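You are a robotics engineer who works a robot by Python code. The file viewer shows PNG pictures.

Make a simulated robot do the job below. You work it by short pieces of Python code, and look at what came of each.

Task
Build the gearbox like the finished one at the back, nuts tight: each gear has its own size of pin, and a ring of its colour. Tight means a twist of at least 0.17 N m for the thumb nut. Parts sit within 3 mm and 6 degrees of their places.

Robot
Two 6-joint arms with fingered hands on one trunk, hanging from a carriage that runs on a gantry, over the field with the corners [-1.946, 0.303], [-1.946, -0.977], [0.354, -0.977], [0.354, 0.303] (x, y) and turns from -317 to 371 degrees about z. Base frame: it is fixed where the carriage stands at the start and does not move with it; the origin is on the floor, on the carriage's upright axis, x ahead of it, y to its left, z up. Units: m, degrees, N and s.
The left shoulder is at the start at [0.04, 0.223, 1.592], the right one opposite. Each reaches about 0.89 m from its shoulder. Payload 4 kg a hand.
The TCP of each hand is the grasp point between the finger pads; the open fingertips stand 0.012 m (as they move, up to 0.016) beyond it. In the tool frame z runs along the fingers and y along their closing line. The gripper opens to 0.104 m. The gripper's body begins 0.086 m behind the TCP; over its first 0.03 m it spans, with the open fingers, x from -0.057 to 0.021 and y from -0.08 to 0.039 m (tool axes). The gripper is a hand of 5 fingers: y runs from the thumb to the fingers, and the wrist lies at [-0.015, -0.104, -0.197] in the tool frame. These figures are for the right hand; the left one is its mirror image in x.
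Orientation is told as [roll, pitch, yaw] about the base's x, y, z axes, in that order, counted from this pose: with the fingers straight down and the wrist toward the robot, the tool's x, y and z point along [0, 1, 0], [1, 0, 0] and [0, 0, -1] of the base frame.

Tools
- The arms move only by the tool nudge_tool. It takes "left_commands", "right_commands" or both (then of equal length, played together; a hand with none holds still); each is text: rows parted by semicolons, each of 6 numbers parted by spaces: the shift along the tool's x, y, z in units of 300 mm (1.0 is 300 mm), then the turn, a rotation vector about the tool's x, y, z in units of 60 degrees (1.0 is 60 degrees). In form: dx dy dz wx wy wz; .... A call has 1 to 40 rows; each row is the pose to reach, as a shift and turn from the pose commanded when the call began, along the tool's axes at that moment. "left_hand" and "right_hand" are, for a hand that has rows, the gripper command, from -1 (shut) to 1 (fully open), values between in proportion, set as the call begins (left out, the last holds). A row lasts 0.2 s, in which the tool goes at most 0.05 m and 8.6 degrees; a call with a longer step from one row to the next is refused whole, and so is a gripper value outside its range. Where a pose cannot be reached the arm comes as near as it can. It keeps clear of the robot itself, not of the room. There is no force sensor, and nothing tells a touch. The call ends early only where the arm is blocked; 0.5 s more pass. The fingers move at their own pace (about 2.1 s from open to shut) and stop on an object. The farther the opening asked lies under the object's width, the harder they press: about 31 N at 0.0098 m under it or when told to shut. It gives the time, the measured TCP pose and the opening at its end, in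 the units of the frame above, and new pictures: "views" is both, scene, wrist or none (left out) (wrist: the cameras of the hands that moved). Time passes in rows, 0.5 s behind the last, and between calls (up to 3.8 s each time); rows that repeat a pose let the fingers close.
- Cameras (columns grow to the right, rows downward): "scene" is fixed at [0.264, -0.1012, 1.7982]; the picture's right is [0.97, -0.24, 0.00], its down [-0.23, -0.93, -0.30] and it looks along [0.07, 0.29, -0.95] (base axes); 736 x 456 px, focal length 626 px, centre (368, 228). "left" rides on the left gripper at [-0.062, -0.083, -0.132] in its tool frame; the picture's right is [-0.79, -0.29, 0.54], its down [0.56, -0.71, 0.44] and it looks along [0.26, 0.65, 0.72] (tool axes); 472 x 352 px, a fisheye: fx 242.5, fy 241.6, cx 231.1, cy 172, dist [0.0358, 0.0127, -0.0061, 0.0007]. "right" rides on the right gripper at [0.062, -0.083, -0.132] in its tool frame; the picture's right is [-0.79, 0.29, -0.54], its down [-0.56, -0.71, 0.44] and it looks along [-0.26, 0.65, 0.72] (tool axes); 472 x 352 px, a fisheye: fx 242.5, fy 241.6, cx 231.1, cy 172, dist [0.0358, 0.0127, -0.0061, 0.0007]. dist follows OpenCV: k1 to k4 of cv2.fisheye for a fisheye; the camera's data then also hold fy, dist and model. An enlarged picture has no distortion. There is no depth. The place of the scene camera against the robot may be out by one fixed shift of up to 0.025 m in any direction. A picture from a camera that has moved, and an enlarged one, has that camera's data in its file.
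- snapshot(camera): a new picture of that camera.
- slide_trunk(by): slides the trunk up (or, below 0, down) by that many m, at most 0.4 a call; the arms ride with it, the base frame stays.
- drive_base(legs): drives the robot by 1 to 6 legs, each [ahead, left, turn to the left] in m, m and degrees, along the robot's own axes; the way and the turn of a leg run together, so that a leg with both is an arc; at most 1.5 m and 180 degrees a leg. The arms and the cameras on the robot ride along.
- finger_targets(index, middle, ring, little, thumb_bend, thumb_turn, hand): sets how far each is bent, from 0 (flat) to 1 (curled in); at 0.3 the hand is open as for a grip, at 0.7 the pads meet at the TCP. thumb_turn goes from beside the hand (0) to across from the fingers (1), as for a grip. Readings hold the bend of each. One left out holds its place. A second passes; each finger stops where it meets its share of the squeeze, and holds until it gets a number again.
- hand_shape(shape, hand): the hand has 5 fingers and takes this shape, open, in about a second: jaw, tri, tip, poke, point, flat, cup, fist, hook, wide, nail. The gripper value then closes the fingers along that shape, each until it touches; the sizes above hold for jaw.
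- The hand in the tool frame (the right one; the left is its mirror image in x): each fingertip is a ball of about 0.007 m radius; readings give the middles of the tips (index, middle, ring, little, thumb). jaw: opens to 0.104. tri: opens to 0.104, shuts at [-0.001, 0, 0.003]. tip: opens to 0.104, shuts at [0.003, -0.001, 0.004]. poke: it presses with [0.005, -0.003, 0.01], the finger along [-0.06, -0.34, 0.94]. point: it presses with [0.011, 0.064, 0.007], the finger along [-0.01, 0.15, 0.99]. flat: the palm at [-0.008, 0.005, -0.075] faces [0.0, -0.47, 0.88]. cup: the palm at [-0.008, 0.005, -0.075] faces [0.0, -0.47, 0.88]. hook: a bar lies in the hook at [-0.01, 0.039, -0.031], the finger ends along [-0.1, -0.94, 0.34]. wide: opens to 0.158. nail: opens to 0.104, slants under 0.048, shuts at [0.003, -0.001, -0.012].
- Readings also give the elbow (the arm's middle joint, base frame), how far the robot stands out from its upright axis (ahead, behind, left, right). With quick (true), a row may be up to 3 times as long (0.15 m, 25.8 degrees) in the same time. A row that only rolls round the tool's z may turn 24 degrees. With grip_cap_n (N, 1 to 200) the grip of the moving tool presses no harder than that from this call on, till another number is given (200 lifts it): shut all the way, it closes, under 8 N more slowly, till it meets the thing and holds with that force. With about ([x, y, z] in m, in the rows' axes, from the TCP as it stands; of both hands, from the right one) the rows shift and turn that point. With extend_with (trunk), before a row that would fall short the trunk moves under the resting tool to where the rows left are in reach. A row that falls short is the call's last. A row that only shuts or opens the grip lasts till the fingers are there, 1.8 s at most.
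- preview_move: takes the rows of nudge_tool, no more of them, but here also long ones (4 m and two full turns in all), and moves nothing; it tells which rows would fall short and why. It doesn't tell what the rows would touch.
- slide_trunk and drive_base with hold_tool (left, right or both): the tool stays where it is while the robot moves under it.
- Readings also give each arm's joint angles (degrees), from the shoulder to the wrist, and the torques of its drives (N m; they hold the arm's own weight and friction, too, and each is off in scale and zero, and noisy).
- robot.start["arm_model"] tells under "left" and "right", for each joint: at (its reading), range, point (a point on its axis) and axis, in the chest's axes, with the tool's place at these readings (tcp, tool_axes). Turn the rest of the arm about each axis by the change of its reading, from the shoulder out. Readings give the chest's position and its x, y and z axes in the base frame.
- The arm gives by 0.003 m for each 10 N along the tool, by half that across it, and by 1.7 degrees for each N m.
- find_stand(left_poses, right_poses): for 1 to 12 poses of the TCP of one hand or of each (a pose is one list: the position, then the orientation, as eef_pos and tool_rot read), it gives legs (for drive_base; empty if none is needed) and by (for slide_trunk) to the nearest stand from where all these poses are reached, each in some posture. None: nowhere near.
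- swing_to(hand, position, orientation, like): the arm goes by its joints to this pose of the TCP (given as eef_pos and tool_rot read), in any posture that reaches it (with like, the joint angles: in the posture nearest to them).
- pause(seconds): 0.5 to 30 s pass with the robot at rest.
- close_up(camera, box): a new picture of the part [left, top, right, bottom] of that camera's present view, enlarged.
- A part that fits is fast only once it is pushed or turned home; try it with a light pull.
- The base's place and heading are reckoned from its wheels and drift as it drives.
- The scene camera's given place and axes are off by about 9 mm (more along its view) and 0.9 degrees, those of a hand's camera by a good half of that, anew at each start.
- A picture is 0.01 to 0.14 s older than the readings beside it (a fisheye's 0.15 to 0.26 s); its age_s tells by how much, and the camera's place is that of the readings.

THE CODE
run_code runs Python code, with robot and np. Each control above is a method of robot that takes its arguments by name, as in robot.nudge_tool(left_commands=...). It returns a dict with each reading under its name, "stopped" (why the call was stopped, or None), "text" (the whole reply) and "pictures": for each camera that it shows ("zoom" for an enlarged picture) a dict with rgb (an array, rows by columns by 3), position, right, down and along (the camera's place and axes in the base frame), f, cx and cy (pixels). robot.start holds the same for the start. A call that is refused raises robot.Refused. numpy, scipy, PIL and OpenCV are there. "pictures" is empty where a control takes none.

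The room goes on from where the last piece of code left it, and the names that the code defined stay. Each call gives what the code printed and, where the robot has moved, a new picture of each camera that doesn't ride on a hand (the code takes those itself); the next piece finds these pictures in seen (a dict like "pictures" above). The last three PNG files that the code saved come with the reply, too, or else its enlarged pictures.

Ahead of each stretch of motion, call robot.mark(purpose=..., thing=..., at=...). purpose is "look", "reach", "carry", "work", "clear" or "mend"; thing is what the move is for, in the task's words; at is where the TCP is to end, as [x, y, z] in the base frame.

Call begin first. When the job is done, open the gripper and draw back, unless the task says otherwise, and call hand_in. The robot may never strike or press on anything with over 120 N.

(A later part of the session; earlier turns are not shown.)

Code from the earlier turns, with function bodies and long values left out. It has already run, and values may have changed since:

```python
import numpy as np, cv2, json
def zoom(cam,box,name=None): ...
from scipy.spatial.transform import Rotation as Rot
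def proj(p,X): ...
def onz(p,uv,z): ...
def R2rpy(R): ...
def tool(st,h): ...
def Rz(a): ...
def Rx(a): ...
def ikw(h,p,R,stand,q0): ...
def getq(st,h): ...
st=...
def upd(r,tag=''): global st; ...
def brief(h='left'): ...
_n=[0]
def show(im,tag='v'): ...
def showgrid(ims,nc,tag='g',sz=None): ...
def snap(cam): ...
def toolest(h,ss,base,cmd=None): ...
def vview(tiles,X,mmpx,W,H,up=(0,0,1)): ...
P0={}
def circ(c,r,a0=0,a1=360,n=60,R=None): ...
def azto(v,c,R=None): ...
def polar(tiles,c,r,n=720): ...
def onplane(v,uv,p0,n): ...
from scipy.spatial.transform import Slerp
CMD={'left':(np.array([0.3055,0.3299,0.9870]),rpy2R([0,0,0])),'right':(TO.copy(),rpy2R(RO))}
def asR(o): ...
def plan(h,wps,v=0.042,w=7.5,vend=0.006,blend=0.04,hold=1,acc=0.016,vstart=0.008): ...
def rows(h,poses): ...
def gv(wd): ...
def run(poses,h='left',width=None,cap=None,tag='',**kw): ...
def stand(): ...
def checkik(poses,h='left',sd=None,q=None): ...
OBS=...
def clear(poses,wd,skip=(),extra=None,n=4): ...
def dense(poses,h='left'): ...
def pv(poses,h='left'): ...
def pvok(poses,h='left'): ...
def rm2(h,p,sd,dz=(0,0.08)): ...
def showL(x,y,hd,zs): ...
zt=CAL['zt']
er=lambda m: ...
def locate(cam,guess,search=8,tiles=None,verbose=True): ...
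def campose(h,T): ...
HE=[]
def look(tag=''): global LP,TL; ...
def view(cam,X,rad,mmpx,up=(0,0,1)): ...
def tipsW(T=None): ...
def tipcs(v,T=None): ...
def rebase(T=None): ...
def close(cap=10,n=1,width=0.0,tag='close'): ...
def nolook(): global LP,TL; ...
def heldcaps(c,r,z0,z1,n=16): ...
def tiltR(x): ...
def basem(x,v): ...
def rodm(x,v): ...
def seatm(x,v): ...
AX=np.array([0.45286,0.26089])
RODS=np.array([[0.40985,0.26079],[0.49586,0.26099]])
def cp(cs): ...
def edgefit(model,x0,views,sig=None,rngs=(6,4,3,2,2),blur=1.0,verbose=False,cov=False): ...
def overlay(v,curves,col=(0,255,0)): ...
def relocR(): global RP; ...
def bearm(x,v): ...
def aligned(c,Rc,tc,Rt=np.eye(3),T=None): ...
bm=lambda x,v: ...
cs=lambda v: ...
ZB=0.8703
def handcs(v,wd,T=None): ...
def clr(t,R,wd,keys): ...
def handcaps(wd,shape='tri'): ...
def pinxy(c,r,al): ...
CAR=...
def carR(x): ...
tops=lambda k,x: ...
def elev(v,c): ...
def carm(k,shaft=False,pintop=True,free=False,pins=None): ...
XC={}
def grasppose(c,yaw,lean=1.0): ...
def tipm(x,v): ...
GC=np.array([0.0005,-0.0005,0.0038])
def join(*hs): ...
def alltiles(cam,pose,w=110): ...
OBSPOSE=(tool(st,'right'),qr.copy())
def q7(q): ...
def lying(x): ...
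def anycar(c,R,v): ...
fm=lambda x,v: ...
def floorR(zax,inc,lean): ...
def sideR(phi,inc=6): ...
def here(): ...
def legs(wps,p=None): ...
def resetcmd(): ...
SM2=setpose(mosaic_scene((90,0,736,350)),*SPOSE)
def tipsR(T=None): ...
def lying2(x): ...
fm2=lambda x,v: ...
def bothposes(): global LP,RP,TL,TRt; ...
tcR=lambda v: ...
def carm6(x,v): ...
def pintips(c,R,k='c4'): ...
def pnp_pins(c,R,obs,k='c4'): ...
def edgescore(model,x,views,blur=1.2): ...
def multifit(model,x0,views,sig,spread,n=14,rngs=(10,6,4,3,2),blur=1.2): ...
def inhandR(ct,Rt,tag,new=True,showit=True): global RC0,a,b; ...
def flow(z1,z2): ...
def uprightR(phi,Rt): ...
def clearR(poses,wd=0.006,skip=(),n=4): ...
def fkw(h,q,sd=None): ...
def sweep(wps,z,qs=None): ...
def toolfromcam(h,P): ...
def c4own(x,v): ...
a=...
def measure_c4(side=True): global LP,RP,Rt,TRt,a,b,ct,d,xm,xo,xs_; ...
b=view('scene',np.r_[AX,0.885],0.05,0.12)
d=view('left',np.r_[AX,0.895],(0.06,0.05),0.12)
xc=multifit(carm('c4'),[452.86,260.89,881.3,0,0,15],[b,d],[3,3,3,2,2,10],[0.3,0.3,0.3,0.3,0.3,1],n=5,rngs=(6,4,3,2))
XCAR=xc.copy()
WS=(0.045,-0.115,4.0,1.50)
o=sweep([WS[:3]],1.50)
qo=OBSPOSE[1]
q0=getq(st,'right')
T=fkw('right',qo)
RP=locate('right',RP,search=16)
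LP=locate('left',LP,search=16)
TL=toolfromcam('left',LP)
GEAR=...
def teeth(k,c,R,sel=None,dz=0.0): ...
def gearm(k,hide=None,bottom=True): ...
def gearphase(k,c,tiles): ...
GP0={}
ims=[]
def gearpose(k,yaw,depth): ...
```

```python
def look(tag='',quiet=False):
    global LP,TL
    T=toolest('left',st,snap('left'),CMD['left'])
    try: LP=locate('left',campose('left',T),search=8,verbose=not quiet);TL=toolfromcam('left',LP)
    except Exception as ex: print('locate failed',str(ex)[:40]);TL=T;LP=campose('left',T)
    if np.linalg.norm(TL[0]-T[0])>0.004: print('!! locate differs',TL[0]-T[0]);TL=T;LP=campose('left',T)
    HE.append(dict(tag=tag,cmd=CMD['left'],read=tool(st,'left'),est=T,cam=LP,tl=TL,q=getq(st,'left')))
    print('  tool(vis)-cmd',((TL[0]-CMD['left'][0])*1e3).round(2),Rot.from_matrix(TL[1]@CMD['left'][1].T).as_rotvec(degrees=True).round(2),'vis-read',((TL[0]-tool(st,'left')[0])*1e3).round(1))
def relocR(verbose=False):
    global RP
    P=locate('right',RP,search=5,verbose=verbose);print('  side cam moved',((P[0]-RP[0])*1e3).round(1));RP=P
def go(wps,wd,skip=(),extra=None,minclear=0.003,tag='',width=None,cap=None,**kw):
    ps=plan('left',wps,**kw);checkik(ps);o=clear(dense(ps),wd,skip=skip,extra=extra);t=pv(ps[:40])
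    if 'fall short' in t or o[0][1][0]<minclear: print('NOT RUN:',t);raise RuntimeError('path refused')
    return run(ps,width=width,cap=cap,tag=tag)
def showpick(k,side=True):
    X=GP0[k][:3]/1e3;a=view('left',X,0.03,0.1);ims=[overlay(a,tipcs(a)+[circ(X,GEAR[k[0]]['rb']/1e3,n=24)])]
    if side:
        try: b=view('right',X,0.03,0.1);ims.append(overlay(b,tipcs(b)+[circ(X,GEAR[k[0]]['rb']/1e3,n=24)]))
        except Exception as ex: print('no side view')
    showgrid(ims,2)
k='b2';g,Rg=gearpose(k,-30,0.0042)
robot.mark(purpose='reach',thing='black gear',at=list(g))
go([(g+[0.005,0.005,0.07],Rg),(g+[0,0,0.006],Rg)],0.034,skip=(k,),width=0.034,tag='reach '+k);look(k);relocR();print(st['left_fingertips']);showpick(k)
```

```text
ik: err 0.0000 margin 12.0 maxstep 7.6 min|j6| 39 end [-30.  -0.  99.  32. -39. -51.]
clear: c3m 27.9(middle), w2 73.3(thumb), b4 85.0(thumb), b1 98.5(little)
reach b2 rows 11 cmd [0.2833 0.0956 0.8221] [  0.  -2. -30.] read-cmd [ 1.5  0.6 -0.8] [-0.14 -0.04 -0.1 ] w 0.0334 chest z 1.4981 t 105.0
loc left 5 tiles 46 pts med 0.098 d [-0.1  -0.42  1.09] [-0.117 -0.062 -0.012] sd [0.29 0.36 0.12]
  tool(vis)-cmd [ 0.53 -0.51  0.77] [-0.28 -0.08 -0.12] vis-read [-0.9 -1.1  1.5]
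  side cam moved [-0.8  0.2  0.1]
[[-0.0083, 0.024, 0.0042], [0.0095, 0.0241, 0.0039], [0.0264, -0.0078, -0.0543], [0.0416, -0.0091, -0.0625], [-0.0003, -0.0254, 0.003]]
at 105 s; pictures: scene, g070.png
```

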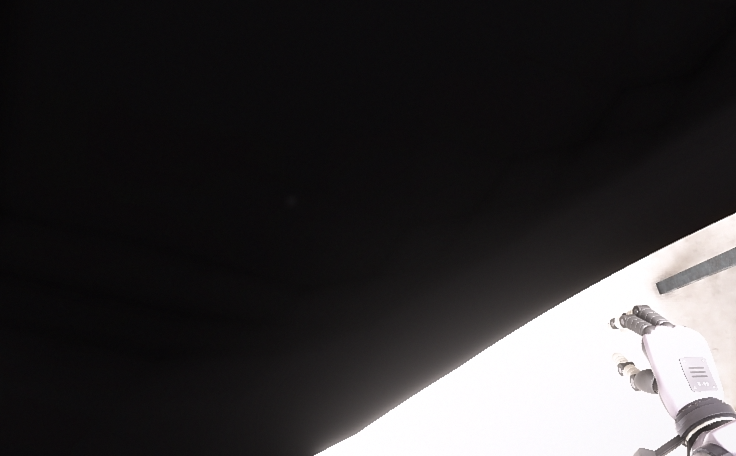

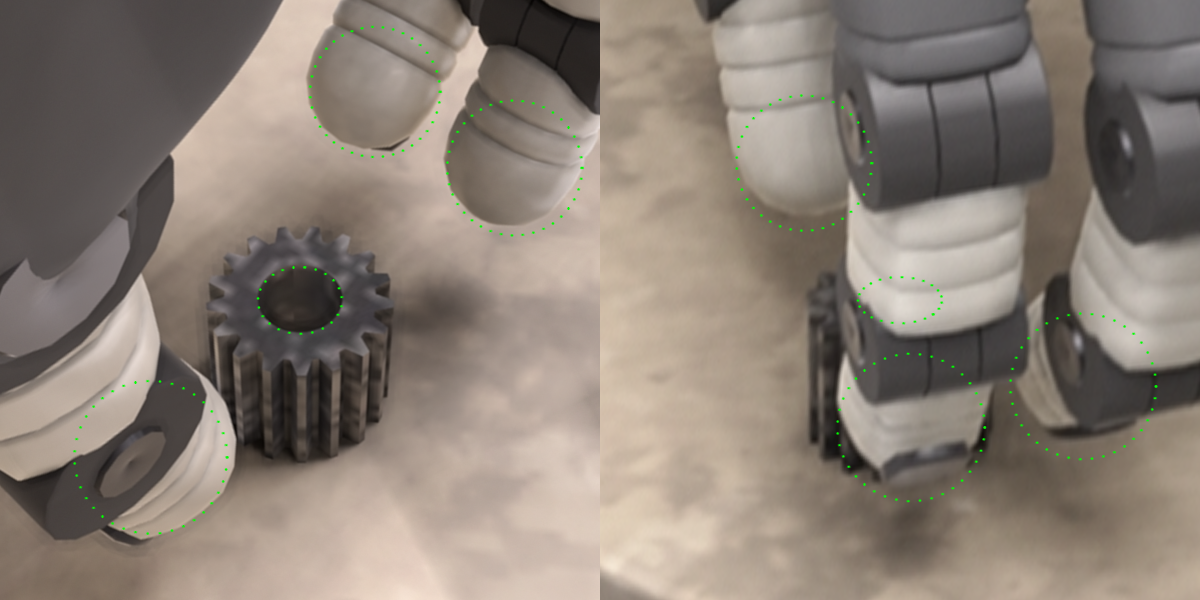

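```python
rebase();g,Rg=gearpose(k,-30,0.0048)
run(plan('left',[(g,Rg)],hold=0),width=0.026,tag='down')
close(6,n=4)
BL=[186,140,276,230];z1=zoom('left',BL)
run(plan('left',[(g+[0,0,0.008],Rg)],v=0.004,hold=2),tag='lift');z2=zoom('left',BL);print(st['left_fingertips'])
showgrid([z1['rgb'],z2['rgb']],2,sz=(708,708))
```

```text
down rows 1 cmd [0.2833 0.0956 0.8155] [  0.  -2. -30.] read-cmd [-0.5  1.2 -1.6] [ 0.4  -0.11  0.41] w 0.0286 chest z 1.4981 t 105.7
close rows 4 cmd [0.2833 0.0956 0.8155] [  0.  -2. -30.] read-cmd [-0.5  0.9 -1.6] [ 0.4  -0.11  0.31] w 0.0064 chest z 1.4981 t 107.6
  tips [-0.006, 0.0113, 0.0043] [0.0096, 0.0109, 0.0043] [-0.0001, -0.0117, 0.0034]
lift rows 5 cmd [0.2833 0.0956 0.8235] [  0.  -2. -30.] read-cmd [-0.2  1.9 -0.4] [ 0.4  -0.11  0.51] w 0.0064 chest z 1.4981 t 108.7
[[-0.006, 0.0113, 0.0043], [0.0096, 0.0109, 0.0043], [0.0272, -0.0057, -0.0615], [0.0419, -0.0079, -0.0687], [-0.0001, -0.0117, 0.0034]]
at 109 s; pictures: scene, g071.png
```

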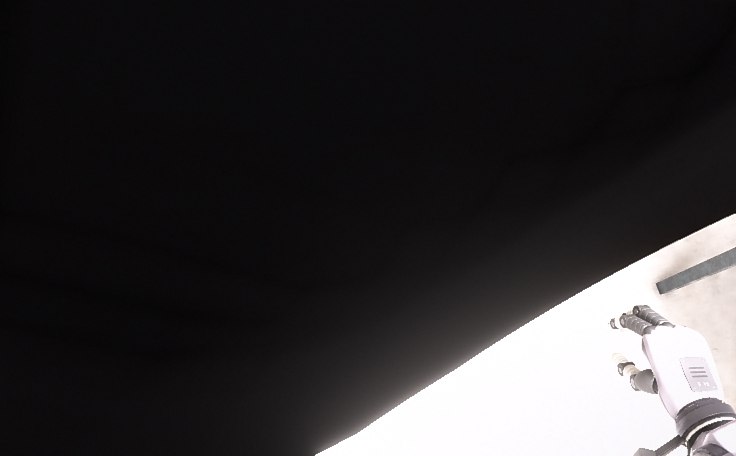

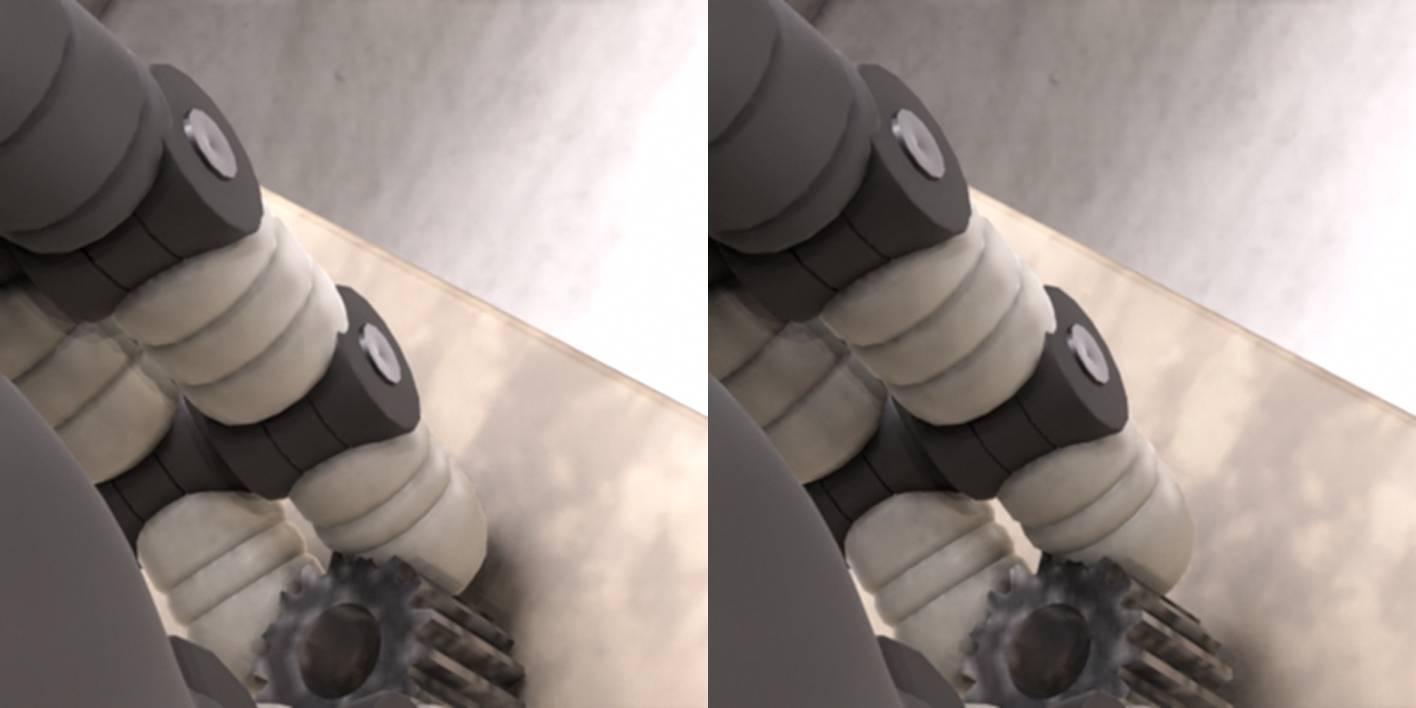

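```python
OBS.pop(k)
STAGE=dict(car='c4',z=0.8813)
def pinpos(al):
    C=CAR[STAGE['car']];i=int(round((al-XCAR[5])/(360/C['n'])));return XCAR[:3]/1e3+carR(XCAR)@Rz(360/C['n']*i)@[C['rp']/1e3,0,C['hp']/1e3]
def gearfit(k,c,R,views,ph=None):
    g=GEAR[k];tv=np.degrees([-R[1,2],R[0,2]])
    mb=lambda x,v:[(circ(x[:3]/1e3,g['rb']/1e3,n=40,R=R),1)]
    x=multifit(mb,c*1e3,views,[2.5,2.5,2.5],[1.2,1.2,1.2],n=14,rngs=(10,6,3,2))
    m=gearm(k);mt=gearm(k,bottom=False)
    phs=np.linspace(0,360/g['N'],16,endpoint=False);ph=phs[np.argmax([edgescore(mt,np.r_[x,tv,p],views[:1]) for p in phs])];m.ph=ph
    x=multifit(m,np.r_[x,tv,ph],views,[1.5,1.5,1.5,4,4,5],[0.15,0.15,0.15,1.5,1.5,0.6],n=8,rngs=(4,3,2))
    return x,m
def carry_gear(k,al,yaw,depth,via=None,hover=0.004,**kw):
    g=GEAR[k[0]];p=pinpos(al);top=p+[0,0,hover+g['h']/1e3];t,R=grasppose(top-[0,0,depth],yaw,-2.0)
    robot.mark(purpose='carry',thing={'b':'black','y':'yellow','w':'white'}[k[0]]+' gear',at=list(t-[0,0,hover+0.004]))
    p0,R0_=CMD['left'];zc=max(0.978,t[2]+0.02);Rm=Slerp([0,1],Rot.from_matrix([R0_,R]))(0.25).as_matrix()
    w=[(np.r_[p0[:2]+(t[:2]-p0[:2])*0.12,0.93],Rm)]+(via or [])+[(np.r_[t[:2],zc+0.006],R),(t,R)]
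    go(w,0.008,extra=heldcaps([0.001,0.001,0],g['Ra']/1e3,-0.001,g['h']/1e3-0.001),skip=('stack','block','bearing'),tag='carry '+k,v=0.036,blend=[0.05]*(len(w)-2)+[0.018],**kw)
def measure_gear(k,al,guess=None,carfit=True,pins=None):
    global XCAR,GX,GT,a,b,GM
    look(k);relocR();g=GEAR[k[0]]
    ct_,Rt_=guess or GT;c=TL[0]+TL[1]@ct_;R=TL[1]@Rt_;p=pinpos(al)
    Xv=(c+p)/2;a=view('left',Xv-[0,0,0.004],0.036,0.09);b=view('right',np.r_[AX,Xv[2]-0.004],0.04,0.1)
    GX,GM=gearfit(k[0],c,R,[a,b]);c=GX[:3]/1e3;R=tiltR(GX[3:5]);GT=(TL[1].T@(c-TL[0]),TL[1].T@R)
    cm=carm(STAGE['car'],pins=pins)
    if carfit: XCAR=edgefit(cm,XCAR,[a,b],sig=[1,1,.3,.3,.3,2],rngs=(8,5,3,2),verbose=True)
    p=pinpos(al);bot=c-R[:,2]*g['h']/1e3
    print('gear top in tool',(GT[0]*1e3).round(1),'tilt',GX[3:5].round(1),' BORE BOTTOM - PIN TIP',((bot-p)*1e3).round(2))
    showgrid([overlay(v,GM(GX,v)+cm(XCAR,v)) for v in(a,b)],2)
carry_gear(k,105,-10,0.005)
measure_gear(k,105,guess=(np.array([0.0012,0.001,-0.0015]),(asR(0)@Rx(-2.0)).T))
```

```text
ik: err 0.0000 margin 23.1 maxstep 7.4 min|j6| 40 end [-12.  23.  96.  31. -45. -13.]
clear: rodL 7.4(held), rodR 9.1(middle), carrier 19.4(held), c3m 31.6(middle)
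carry b2 rows 14 cmd [0.4482 0.2794 0.916 ] [  0.  -2. -10.] read-cmd [-3.4 -0.3  0. ] [0.23 0.16 0.41] w 0.0064 chest z 1.4981 t 112.0
loc left 11 tiles 477 pts med 0.081 d [-0.62 -0.27 -0.59] [0.025 0.022 0.041] sd [0.01 0.03 0.01]
  tool(vis)-cmd [-2.4  -0.16 -0.85] [0.19 0.15 0.27] vis-read [ 1.   0.1 -0.9]
  side cam moved [ 0.2 -0.1  0.1]
multifit score 16.00 [446.97 279.6  917.97]
multifit score 10.07 [446.99 279.57 917.94   1.28  -0.28  16.99]
fit [453.47 260.2  881.56   0.16  -0.13  14.92] sd [0.01 0.01 0.01 0.03 0.04 0.03] rms 0.55 used [0.54, 0.85]
gear top in tool [ 0.6  1.2 -2.8] tilt [ 1.3 -0.3]  BORE BOTTOM - PIN TIP [-1.09 -0.03  4.64]
at 112 s; pictures: scene, g072.png
```

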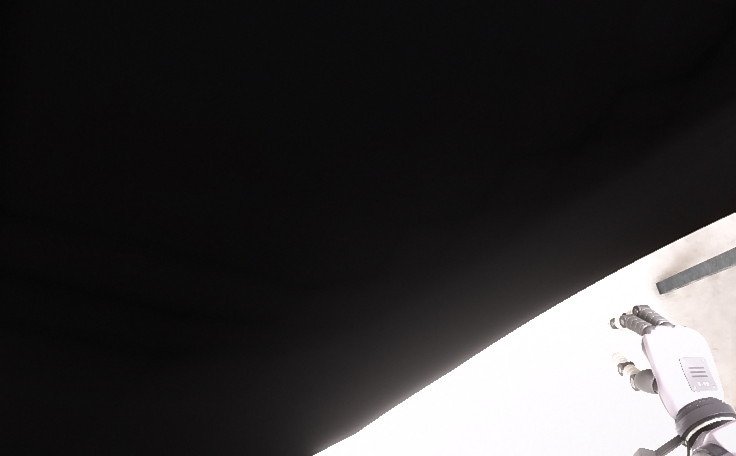

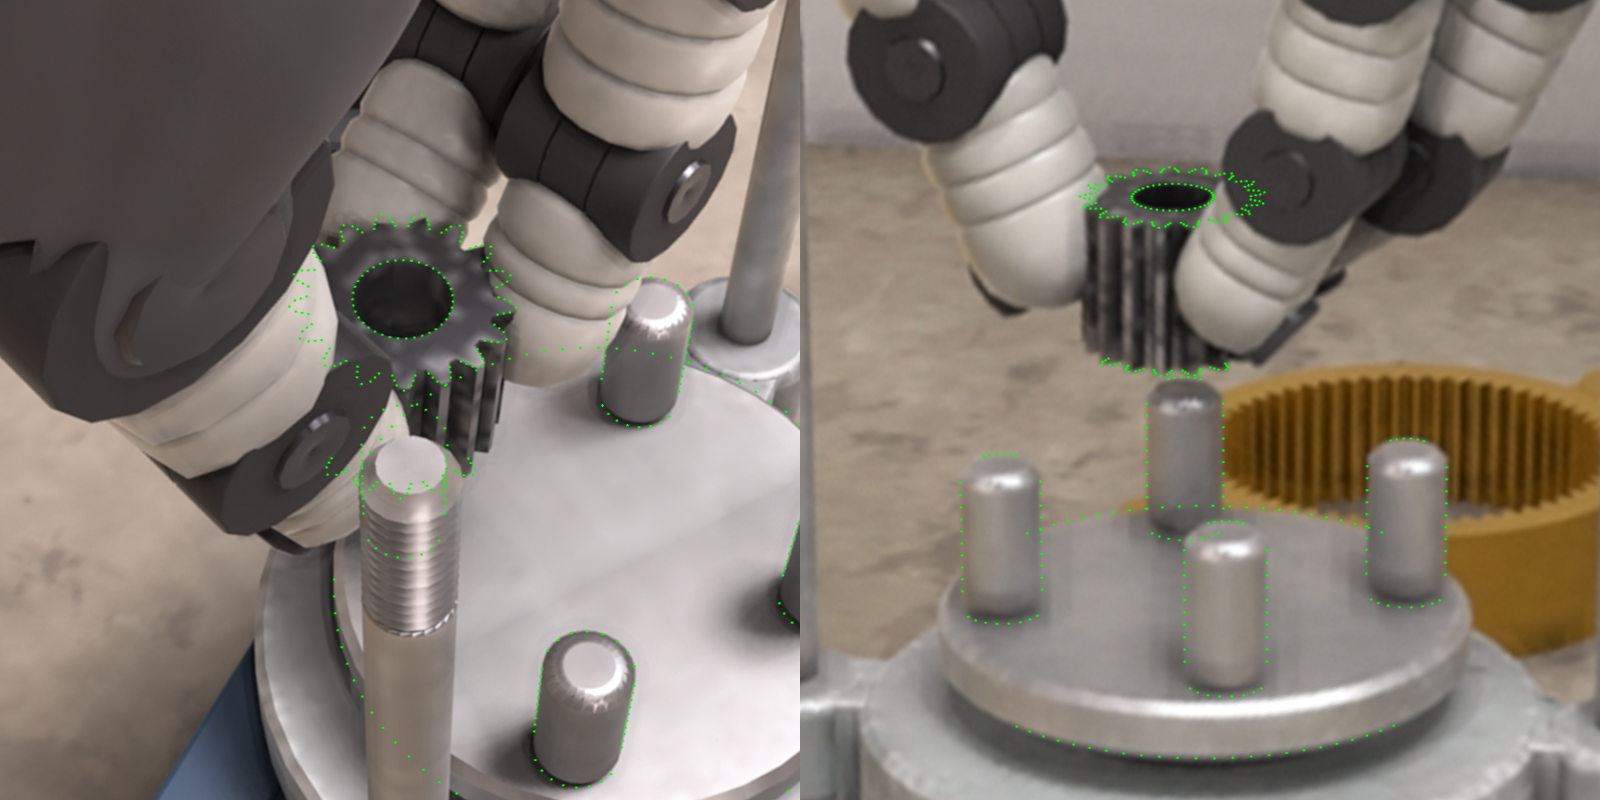

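```python
def insert_gear(k,al,depth=0.004,pre=0.002):
    g=GEAR[k[0]];rebase();c=GX[:3]/1e3;R=tiltR(GX[3:5]);bot=c-R[:,2]*g['h']/1e3;p=pinpos(al)
    t1,R1_=aligned(bot,R,p+[0,0,pre]);t2=t1-[0,0,pre+depth]
    ps=[(t1+[0,0,0.0005],R1_),(t1,R1_)]+[(t1+(t2-t1)*u,R1_) for u in np.linspace(0,1,max(2,int(np.ceil((pre+depth)/0.003))+1))[1:]]+[(t2,R1_)]
    run(ps,tag='insert '+k)
insert_gear(k,105)
measure_gear(k,105)
```

```text
insert b2 rows 5 cmd [0.447  0.2795 0.9065] [-1.1 -1.8 -9.7] read-cmd [ 2.  -0.7  1.9] [-0.06 -0.02  0.09] w 0.0063 chest z 1.4981 t 113.1
loc left 11 tiles 442 pts med 0.100 d [0.28 0.21 0.81] [0.002 0.01  0.014] sd [0.01 0.03 0.02]
  tool(vis)-cmd [1.12 0.54 1.3 ] [0.02 0.   0.01] vis-read [-0.9  1.3 -0.6]
  side cam moved [ 0.  -0.2  0. ]
multifit score 14.73 [449.07 280.55 911.28]
multifit score 9.41 [449.11 280.58 911.2    0.04   2.06  17.44]
fit [453.49 260.35 881.6    0.28  -0.08  14.5 ] sd [0.01 0.01 0.01 0.03 0.04 0.03] rms 0.55 used [0.49, 0.82]
gear top in tool [ 0.6  1.  -3.4] tilt [0.  2.1]  BORE BOTTOM - PIN TIP [ 0.2   0.47 -2.19]
at 113 s; pictures: scene, g073.png
```

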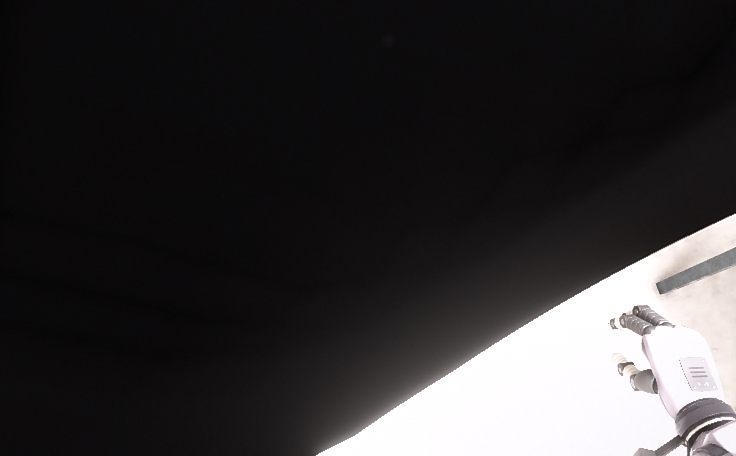

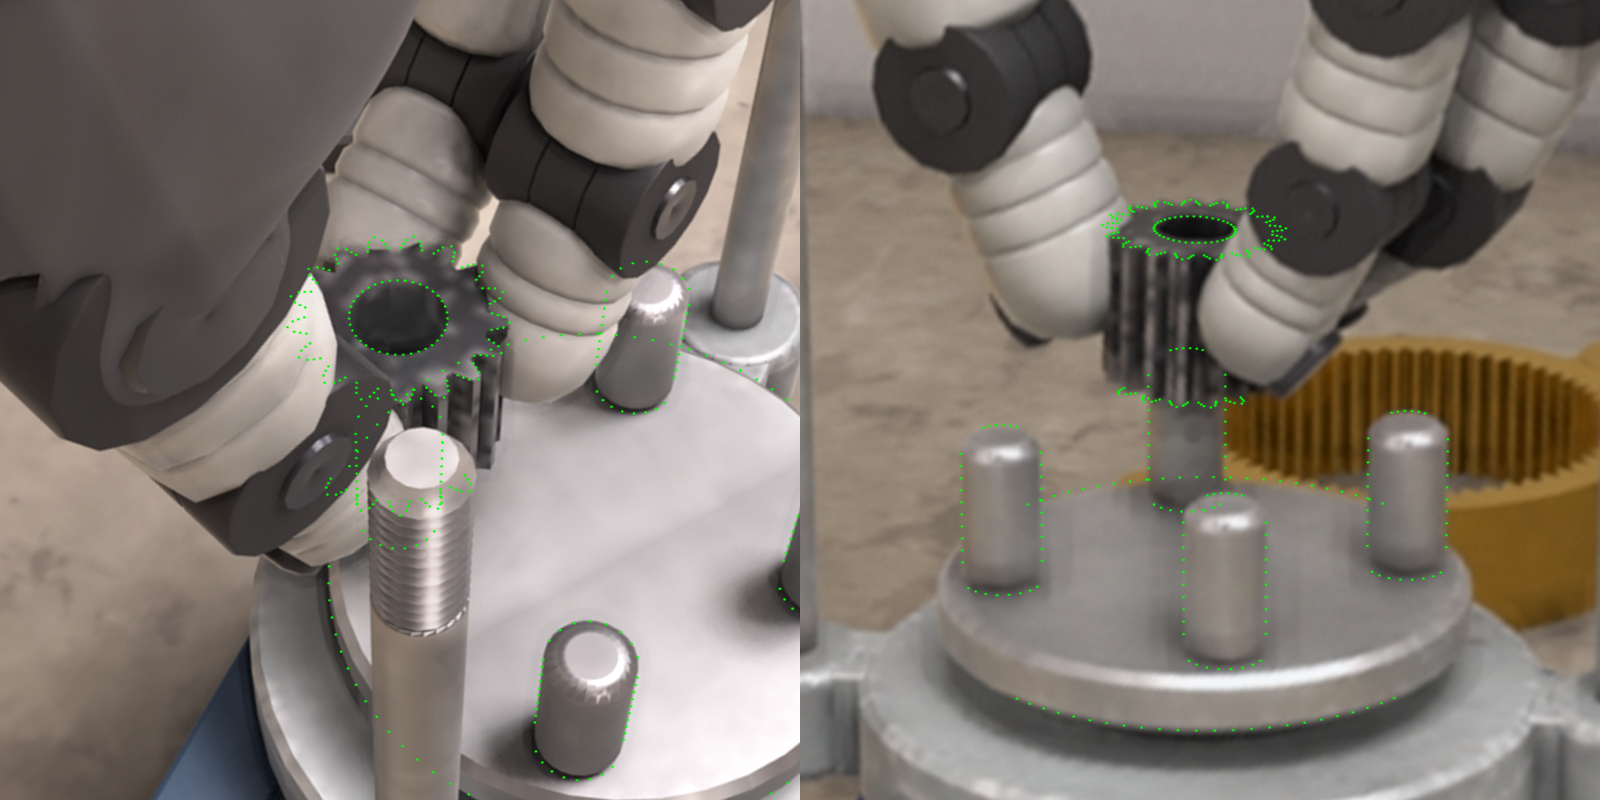

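```python
t,R=CMD['left']
run([(t+[-0.0006,-0.0003,-0.001],R)]*2,width=0.020,tag='release');nolook()
a=view('left',pinpos(105),0.036,0.09);b=view('right',np.r_[AX,0.9],0.04,0.1);showgrid([a['rgb'],b['rgb']],2)
```

```text
release rows 2 cmd [0.4464 0.2792 0.9055] [-1.1 -1.8 -9.7] read-cmd [2.4 0.3 2.1] [-0.06 -0.02  0.09] w 0.0108 chest z 1.4981 t 114.0
at 114 s; pictures: scene, g074.png
```

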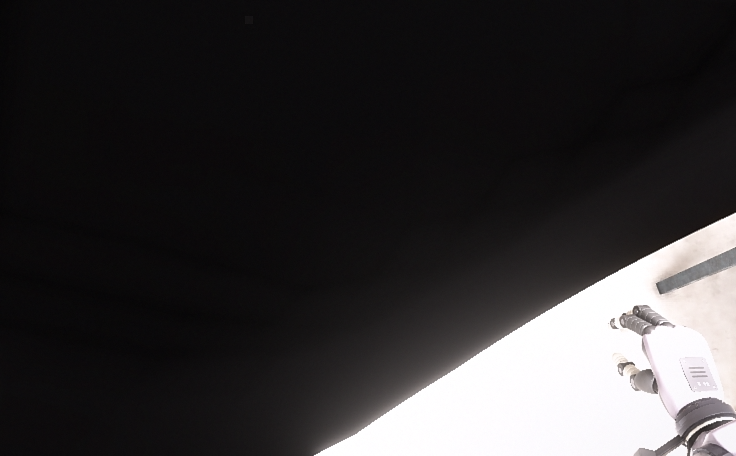

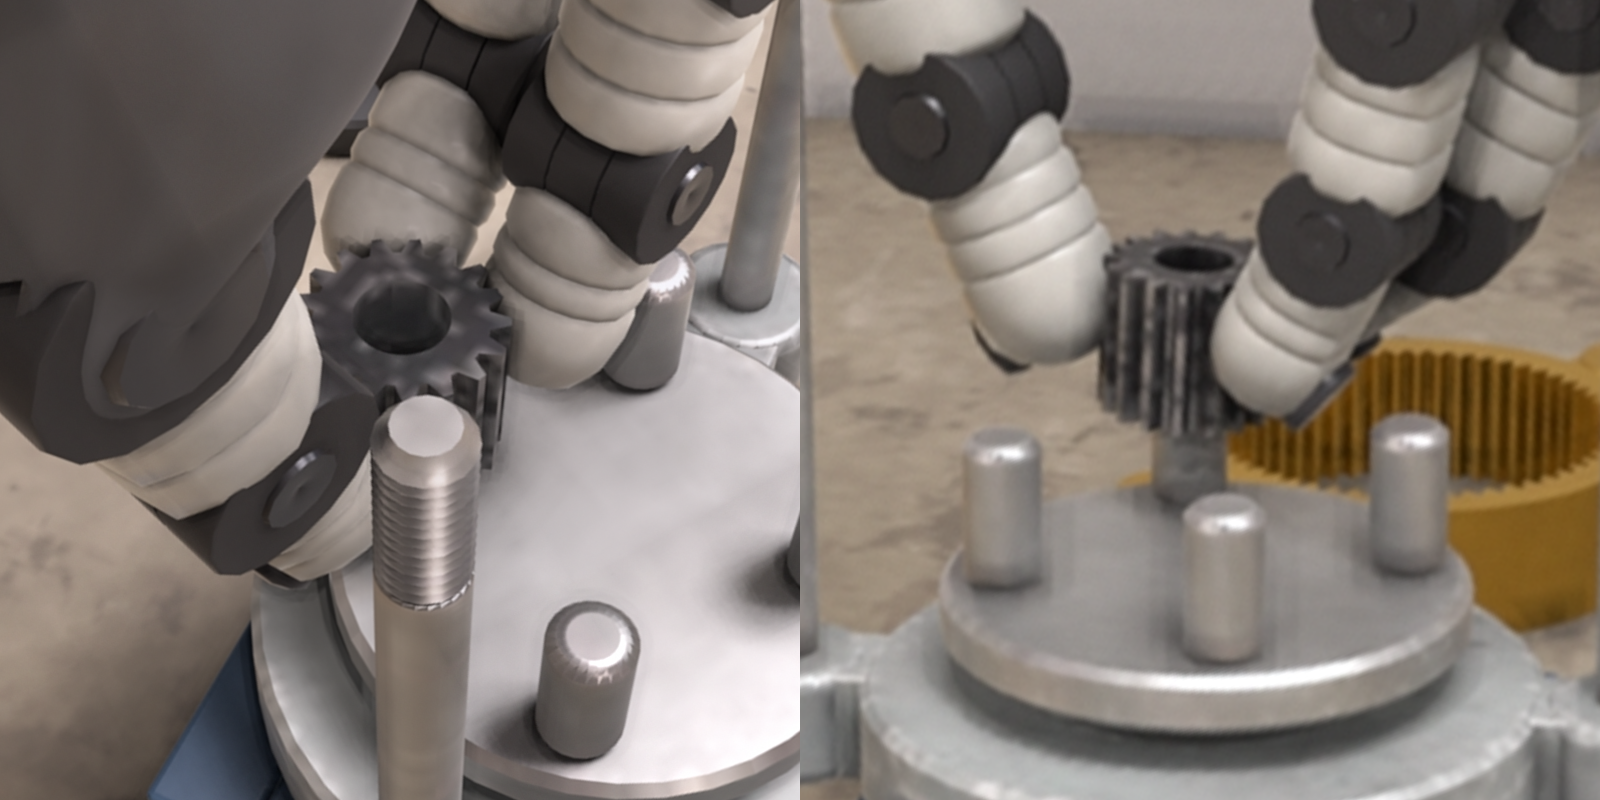

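```python
run([CMD['left']]*2,tag='release');nolook()
a=view('left',pinpos(105),0.036,0.09);b=view('right',np.r_[AX,0.9],0.04,0.1);showgrid([a['rgb'],b['rgb']],2)
```

```text
release rows 2 cmd [0.4464 0.2792 0.9055] [-1.1 -1.8 -9.7] read-cmd [2.4 0.4 2.2] [-0.06 -0.02  0.09] w 0.0203 chest z 1.4981 t 114.7
at 115 s; pictures: scene, g075.png
```

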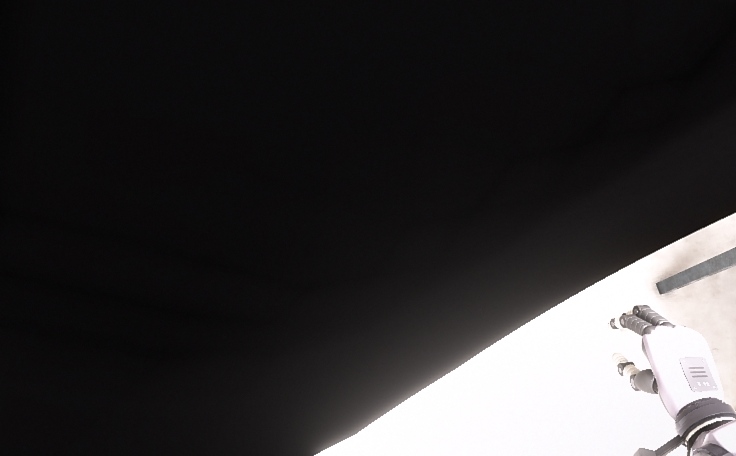

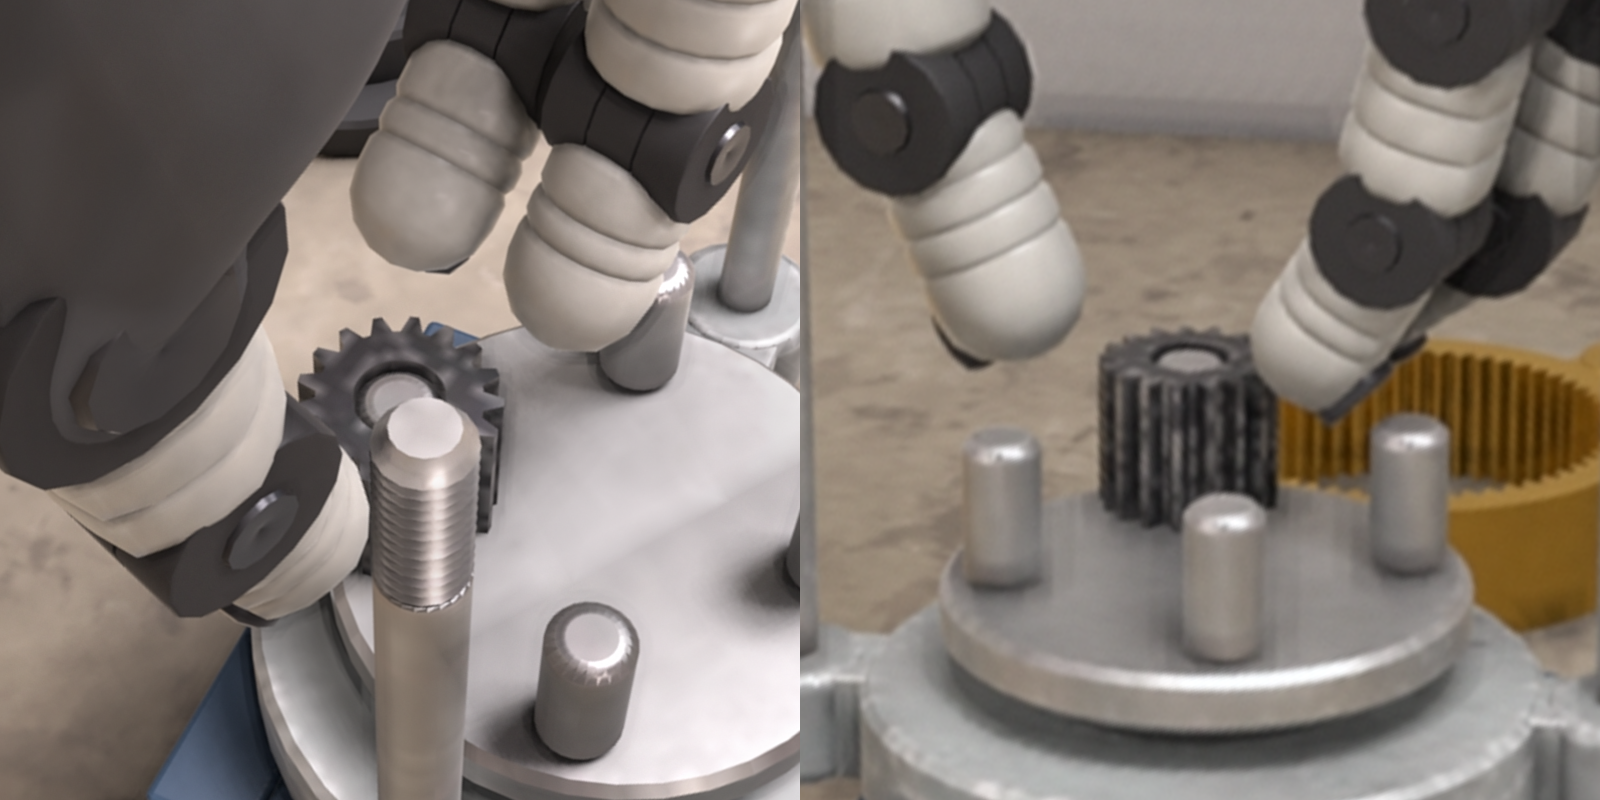

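```python
import inspect
for k,v in OBS.items(): print(k,np.round(v,4) if not isinstance(v,dict) else v)
print(GEAR);print(GP0);print(CAR);print(XC);print(XCAR);print(GC);print(CMD['left'][0],R2rpy(CMD['left'][1]));print(TL[0])
for k,v in st.items():
    if k not in('text','pictures'): print(k,v)
```

```text
rodL [0.4098 0.2608 0.003  0.9533]
rodR [0.4959 0.261  0.003  0.9533]
stack [0.4529 0.2609 0.035  0.8703]
block [0.453 0.261 0.046 0.858]
model [0.605 0.54  0.06  1.02 ]
c3m [0.3707 0.1249 0.027  0.833 ]
c3s [0.0972 0.286  0.027  0.828 ]
motor [0.041 0.429 0.04  0.84 ]
wring [0.55   0.1974 0.035  0.816 ]
bring [0.6698 0.2573 0.052  0.827 ]
yring [0.449 0.472 0.05  0.82 ]
cover [0.585 0.357 0.05  0.818]
n1 [0.764  0.2106 0.013  0.819 ]
n2 [0.681 0.12  0.013 0.819]
w1 [0.3545 0.2832 0.0125 0.8104]
w2 [0.189  0.1714 0.0125 0.8104]
w3 [0.1348 0.1959 0.0125 0.8104]
y1 [0.3096 0.2411 0.011  0.8134]
y2 [0.1551 0.3083 0.011  0.8134]
y3 [0.0774 0.101  0.011  0.8134]
b1 [0.3609 0.22   0.0095 0.8164]
b3 [0.1413 0.1463 0.0095 0.8164]
b4 [0.1578 0.0882 0.0095 0.8164]
wood0 [0.155 0.425 0.045 0.835]
wood1 [0.2   0.425 0.045 0.835]
wood2 [0.25  0.425 0.045 0.835]
wood3 [0.29  0.425 0.045 0.835]
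bearing [0.4529 0.2609 0.016  0.8753]
carrier [0.4529 0.2609 0.027  0.8813]
earL [0.4098 0.2608 0.0087 0.8703]
earR [0.4959 0.261  0.0087 0.8703]
plate0 [0.4269 0.2349 0.033  0.8094]
plate1 [0.4269 0.2869 0.033  0.8094]
plate2 [0.4789 0.2349 0.033  0.8094]
plate3 [0.4789 0.2869 0.033  0.8094]
{'b': {'N': 17, 'Ra': 9.5, 'Rf': 7.55, 'rb': 4.2, 'h': 16}, 'y': {'N': 20, 'Ra': 11.0, 'Rf': 9.05, 'rb': 3.2, 'h': 13}, 'w': {'N': 23, 'Ra': 12.5, 'Rf': 10.55, 'rb': 2.3, 'h': 10}}
{'b1': array([360.9197, 219.9671, 816.4358,  -0.    ,   0.    ,   3.7797]), 'b2': array([283.2761,  96.2402, 816.4358,  -0.    ,   0.    ,   8.6166]), 'b3': array([141.301 , 146.329 , 816.4358,  -0.    ,  -0.    ,   7.5194]), 'b4': array([157.788 ,  88.2228, 816.4358,  -0.    ,  -0.    ,  10.4963]), 'y1': array([309.5709, 241.0833, 813.4358,  -0.    ,   0.    ,  15.8363]), 'y2': array([155.1052, 308.2911, 813.4358,  -0.    ,   0.    ,  12.0009]), 'y3': array([ 77.4412, 101.0486, 813.4358,  -0.    ,   0.    ,   1.6038]), 'w1': array([354.524 , 283.2202, 810.4358,   0.    ,  -0.    ,   8.9791]), 'w2': array([188.9516, 171.3695, 810.4358,   0.    ,   0.    ,   7.4467]), 'w3': array([134.7813, 195.9445, 810.4358,   0.    ,   0.    ,   7.8731])}
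{'c4': {'n': 4, 'rp': 20.5, 'r': 4.0, 'hp': 15.7, 'sl': 60, 'sr': 6, 'ch': 1.4, 'th': 5.7}, 'c3m': {'n': 3, 'rp': 19, 'r': 3.0, 'hp': 12.7, 'sl': 14, 'sr': 10, 'ch': 1.1, 'th': 5.7}, 'c3s': {'n': 3, 'rp': 17.5, 'r': 2.0, 'hp': 9.5, 'sl': 11, 'sr': 7, 'ch': 0.8, 'th': 5.7}}
{'c4': array([238.3232, 277.5845, 866.4417,  -0.0028,   0.001 ,   6.2245,   5.5987,  15.8738,  20.5304]), 'c3m': array([370.5062, 125.1888, 820.2024,   0.0016,   0.0044,  68.5887,   5.7174,  12.8699,  18.9905]), 'c3s': array([ 97.2126, 285.8314, 817.7472,  -0.0011,   0.0001,  49.0855,   5.8965,   8.4904,  17.4622])}
[453.4931 260.3506 881.6042   0.283   -0.0849  14.4977]
[ 0.0005 -0.0005  0.0038]
[0.4464 0.2792 0.9055] [-1.1477 -1.7672 -9.6897]
[0.4475 0.2796 0.9063]
stopped None
time 114.7
left_eef_pos [0.4488, 0.2796, 0.9077]
left_tool_rot [-1.2, -1.8, -9.6]
left_gripper_width 0.0203
left_shape tri
left_bend [0.62, 0.62, 0.95, 0.97, 0.63, 1.0]
left_fingertips [[-0.0074, 0.0178, 0.0043], [0.0104, 0.0187, 0.0041], [0.0264, -0.0073, -0.0549], [0.0415, -0.0091, -0.0628], [0.0003, -0.0175, 0.0037]]
left_joint angles [-11.6, 23.5, 0.0, 93.6, 33.1, -43.8, -14.0]
left_joint torques [5.86, 7.53, -0.08, 6.95, -0.75, 0.71, 0.05]
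left_elbow [0.0436, 0.244, 1.1817]
right_eef_pos [0.5985, -0.107, 0.9709]
right_tool_rot [10.1, -18.0, 76.7]
right_gripper_width 0.0239
right_shape tri
right_bend [0.61, 0.61, 0.95, 0.96, 0.6, 1.0]
right_fingertips [[0.0069, 0.0191, 0.0033], [-0.0096, 0.0197, 0.0045], [-0.0262, -0.0077, -0.0549], [-0.0417, -0.0088, -0.0628], [-0.0002, -0.0203, 0.0024]]
right_joint angles [36.0, -8.8, 0.0, 46.5, 49.2, -76.8, -78.1]
right_joint torques [19.48, -2.33, 0.58, 7.38, 0.43, -0.06, 0.1]
right_elbow [0.3144, -0.2814, 1.2445]
left joints allow a turn about the tool's z of [150.0, -190.0]
trunk travel left (down, up) [-0.671, 0.129]
robot x, y, heading [0.0468, -0.1159, 1.4]
stands out [0.628, 0.094, 0.468, 0.286]
chest position [0.0445, -0.1153, 1.4981]
chest axes [[0.9997, 0.0235, 0.0], [-0.0235, 0.9997, 0.0], [0.0, 0.0, 1.0]]
at 115 s; pictures: none, as the robot has not moved
```

```python
ims=[np.asarray(snap(c)['rgb']) for c in('left','right','scene')]
showgrid(ims,3)
show(SM2['rgb'] if isinstance(SM2,dict) else SM2[0]['rgb'])
print(type(SM2), (SM2['rgb'].shape if isinstance(SM2,dict) else len(SM2)))
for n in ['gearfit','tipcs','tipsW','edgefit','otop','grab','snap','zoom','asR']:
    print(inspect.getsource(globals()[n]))
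```

```text
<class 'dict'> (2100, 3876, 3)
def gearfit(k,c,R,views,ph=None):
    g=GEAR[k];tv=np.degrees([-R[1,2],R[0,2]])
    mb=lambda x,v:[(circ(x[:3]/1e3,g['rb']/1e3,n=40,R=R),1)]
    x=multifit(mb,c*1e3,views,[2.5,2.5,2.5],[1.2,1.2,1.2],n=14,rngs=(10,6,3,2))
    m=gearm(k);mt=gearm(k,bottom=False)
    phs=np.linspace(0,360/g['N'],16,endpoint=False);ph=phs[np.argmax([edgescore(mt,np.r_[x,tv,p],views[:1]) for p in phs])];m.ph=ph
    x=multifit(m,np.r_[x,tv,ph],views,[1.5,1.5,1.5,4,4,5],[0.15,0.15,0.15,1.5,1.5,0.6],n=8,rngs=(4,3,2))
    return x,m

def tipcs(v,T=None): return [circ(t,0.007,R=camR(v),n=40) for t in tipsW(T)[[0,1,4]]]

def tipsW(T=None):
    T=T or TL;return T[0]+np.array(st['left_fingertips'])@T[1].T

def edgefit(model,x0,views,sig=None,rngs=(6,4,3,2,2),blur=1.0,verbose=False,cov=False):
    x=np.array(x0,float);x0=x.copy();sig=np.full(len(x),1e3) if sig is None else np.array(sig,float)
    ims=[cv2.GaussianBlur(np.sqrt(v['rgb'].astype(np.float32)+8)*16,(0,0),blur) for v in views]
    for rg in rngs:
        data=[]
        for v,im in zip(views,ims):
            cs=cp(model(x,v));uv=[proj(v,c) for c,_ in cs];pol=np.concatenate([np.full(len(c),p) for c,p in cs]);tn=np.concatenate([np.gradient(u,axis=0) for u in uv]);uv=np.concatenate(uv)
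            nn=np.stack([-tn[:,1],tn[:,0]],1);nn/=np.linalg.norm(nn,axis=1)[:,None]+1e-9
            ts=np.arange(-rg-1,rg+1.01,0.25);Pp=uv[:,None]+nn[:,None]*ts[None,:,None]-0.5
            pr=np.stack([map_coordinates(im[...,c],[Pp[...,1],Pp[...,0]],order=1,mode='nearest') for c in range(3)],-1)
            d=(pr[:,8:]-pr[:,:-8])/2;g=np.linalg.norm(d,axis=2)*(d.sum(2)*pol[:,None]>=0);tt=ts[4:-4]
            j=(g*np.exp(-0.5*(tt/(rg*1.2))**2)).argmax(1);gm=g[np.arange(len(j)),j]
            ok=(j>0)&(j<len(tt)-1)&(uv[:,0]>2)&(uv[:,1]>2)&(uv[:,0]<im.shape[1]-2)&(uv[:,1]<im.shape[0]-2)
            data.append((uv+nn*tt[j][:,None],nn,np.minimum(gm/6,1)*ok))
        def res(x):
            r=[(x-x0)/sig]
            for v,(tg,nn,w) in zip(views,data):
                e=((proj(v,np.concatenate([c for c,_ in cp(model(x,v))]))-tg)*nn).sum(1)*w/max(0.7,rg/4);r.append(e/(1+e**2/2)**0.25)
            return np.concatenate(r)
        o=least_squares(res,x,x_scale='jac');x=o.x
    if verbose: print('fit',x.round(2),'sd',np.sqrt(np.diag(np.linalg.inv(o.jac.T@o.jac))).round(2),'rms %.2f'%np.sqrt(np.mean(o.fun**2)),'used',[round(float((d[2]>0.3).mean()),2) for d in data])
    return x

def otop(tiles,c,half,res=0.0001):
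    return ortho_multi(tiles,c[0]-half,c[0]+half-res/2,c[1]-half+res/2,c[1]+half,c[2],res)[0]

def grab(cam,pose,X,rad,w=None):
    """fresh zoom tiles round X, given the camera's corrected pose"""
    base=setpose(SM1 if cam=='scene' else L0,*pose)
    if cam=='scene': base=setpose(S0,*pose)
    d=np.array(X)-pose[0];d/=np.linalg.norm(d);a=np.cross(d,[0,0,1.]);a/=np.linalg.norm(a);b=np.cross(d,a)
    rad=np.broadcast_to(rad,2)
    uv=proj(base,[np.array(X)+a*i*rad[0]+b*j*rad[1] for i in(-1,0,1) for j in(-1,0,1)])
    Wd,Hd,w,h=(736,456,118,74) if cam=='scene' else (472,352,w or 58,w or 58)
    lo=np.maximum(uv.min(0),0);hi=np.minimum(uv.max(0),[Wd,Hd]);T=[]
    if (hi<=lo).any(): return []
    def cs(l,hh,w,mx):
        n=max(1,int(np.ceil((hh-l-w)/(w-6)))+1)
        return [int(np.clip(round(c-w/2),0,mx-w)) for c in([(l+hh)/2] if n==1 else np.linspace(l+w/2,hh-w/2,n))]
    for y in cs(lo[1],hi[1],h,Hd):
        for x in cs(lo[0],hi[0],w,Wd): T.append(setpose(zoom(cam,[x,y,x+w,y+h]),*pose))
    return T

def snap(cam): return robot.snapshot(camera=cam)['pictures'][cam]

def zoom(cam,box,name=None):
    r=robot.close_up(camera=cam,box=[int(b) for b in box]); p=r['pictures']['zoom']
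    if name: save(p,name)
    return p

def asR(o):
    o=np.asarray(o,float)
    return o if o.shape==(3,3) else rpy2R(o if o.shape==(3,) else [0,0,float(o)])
at 115 s; pictures: none, as the robot has not moved
```

```python
import os,glob
print(os.getcwd(),_n, sorted(glob.glob('*.png'),key=os.path.getmtime)[-5:])
ims=[np.asarray(snap(c)['rgb']) for c in('left','right','scene')]
print(showgrid(ims,3))
```

```text
/workdir/runs/start0 [77] ['g073.png', 'g074.png', 'g075.png', 'g076.png', 'v077.png']
g078.png
at 115 s; pictures: none, as the robot has not moved
```

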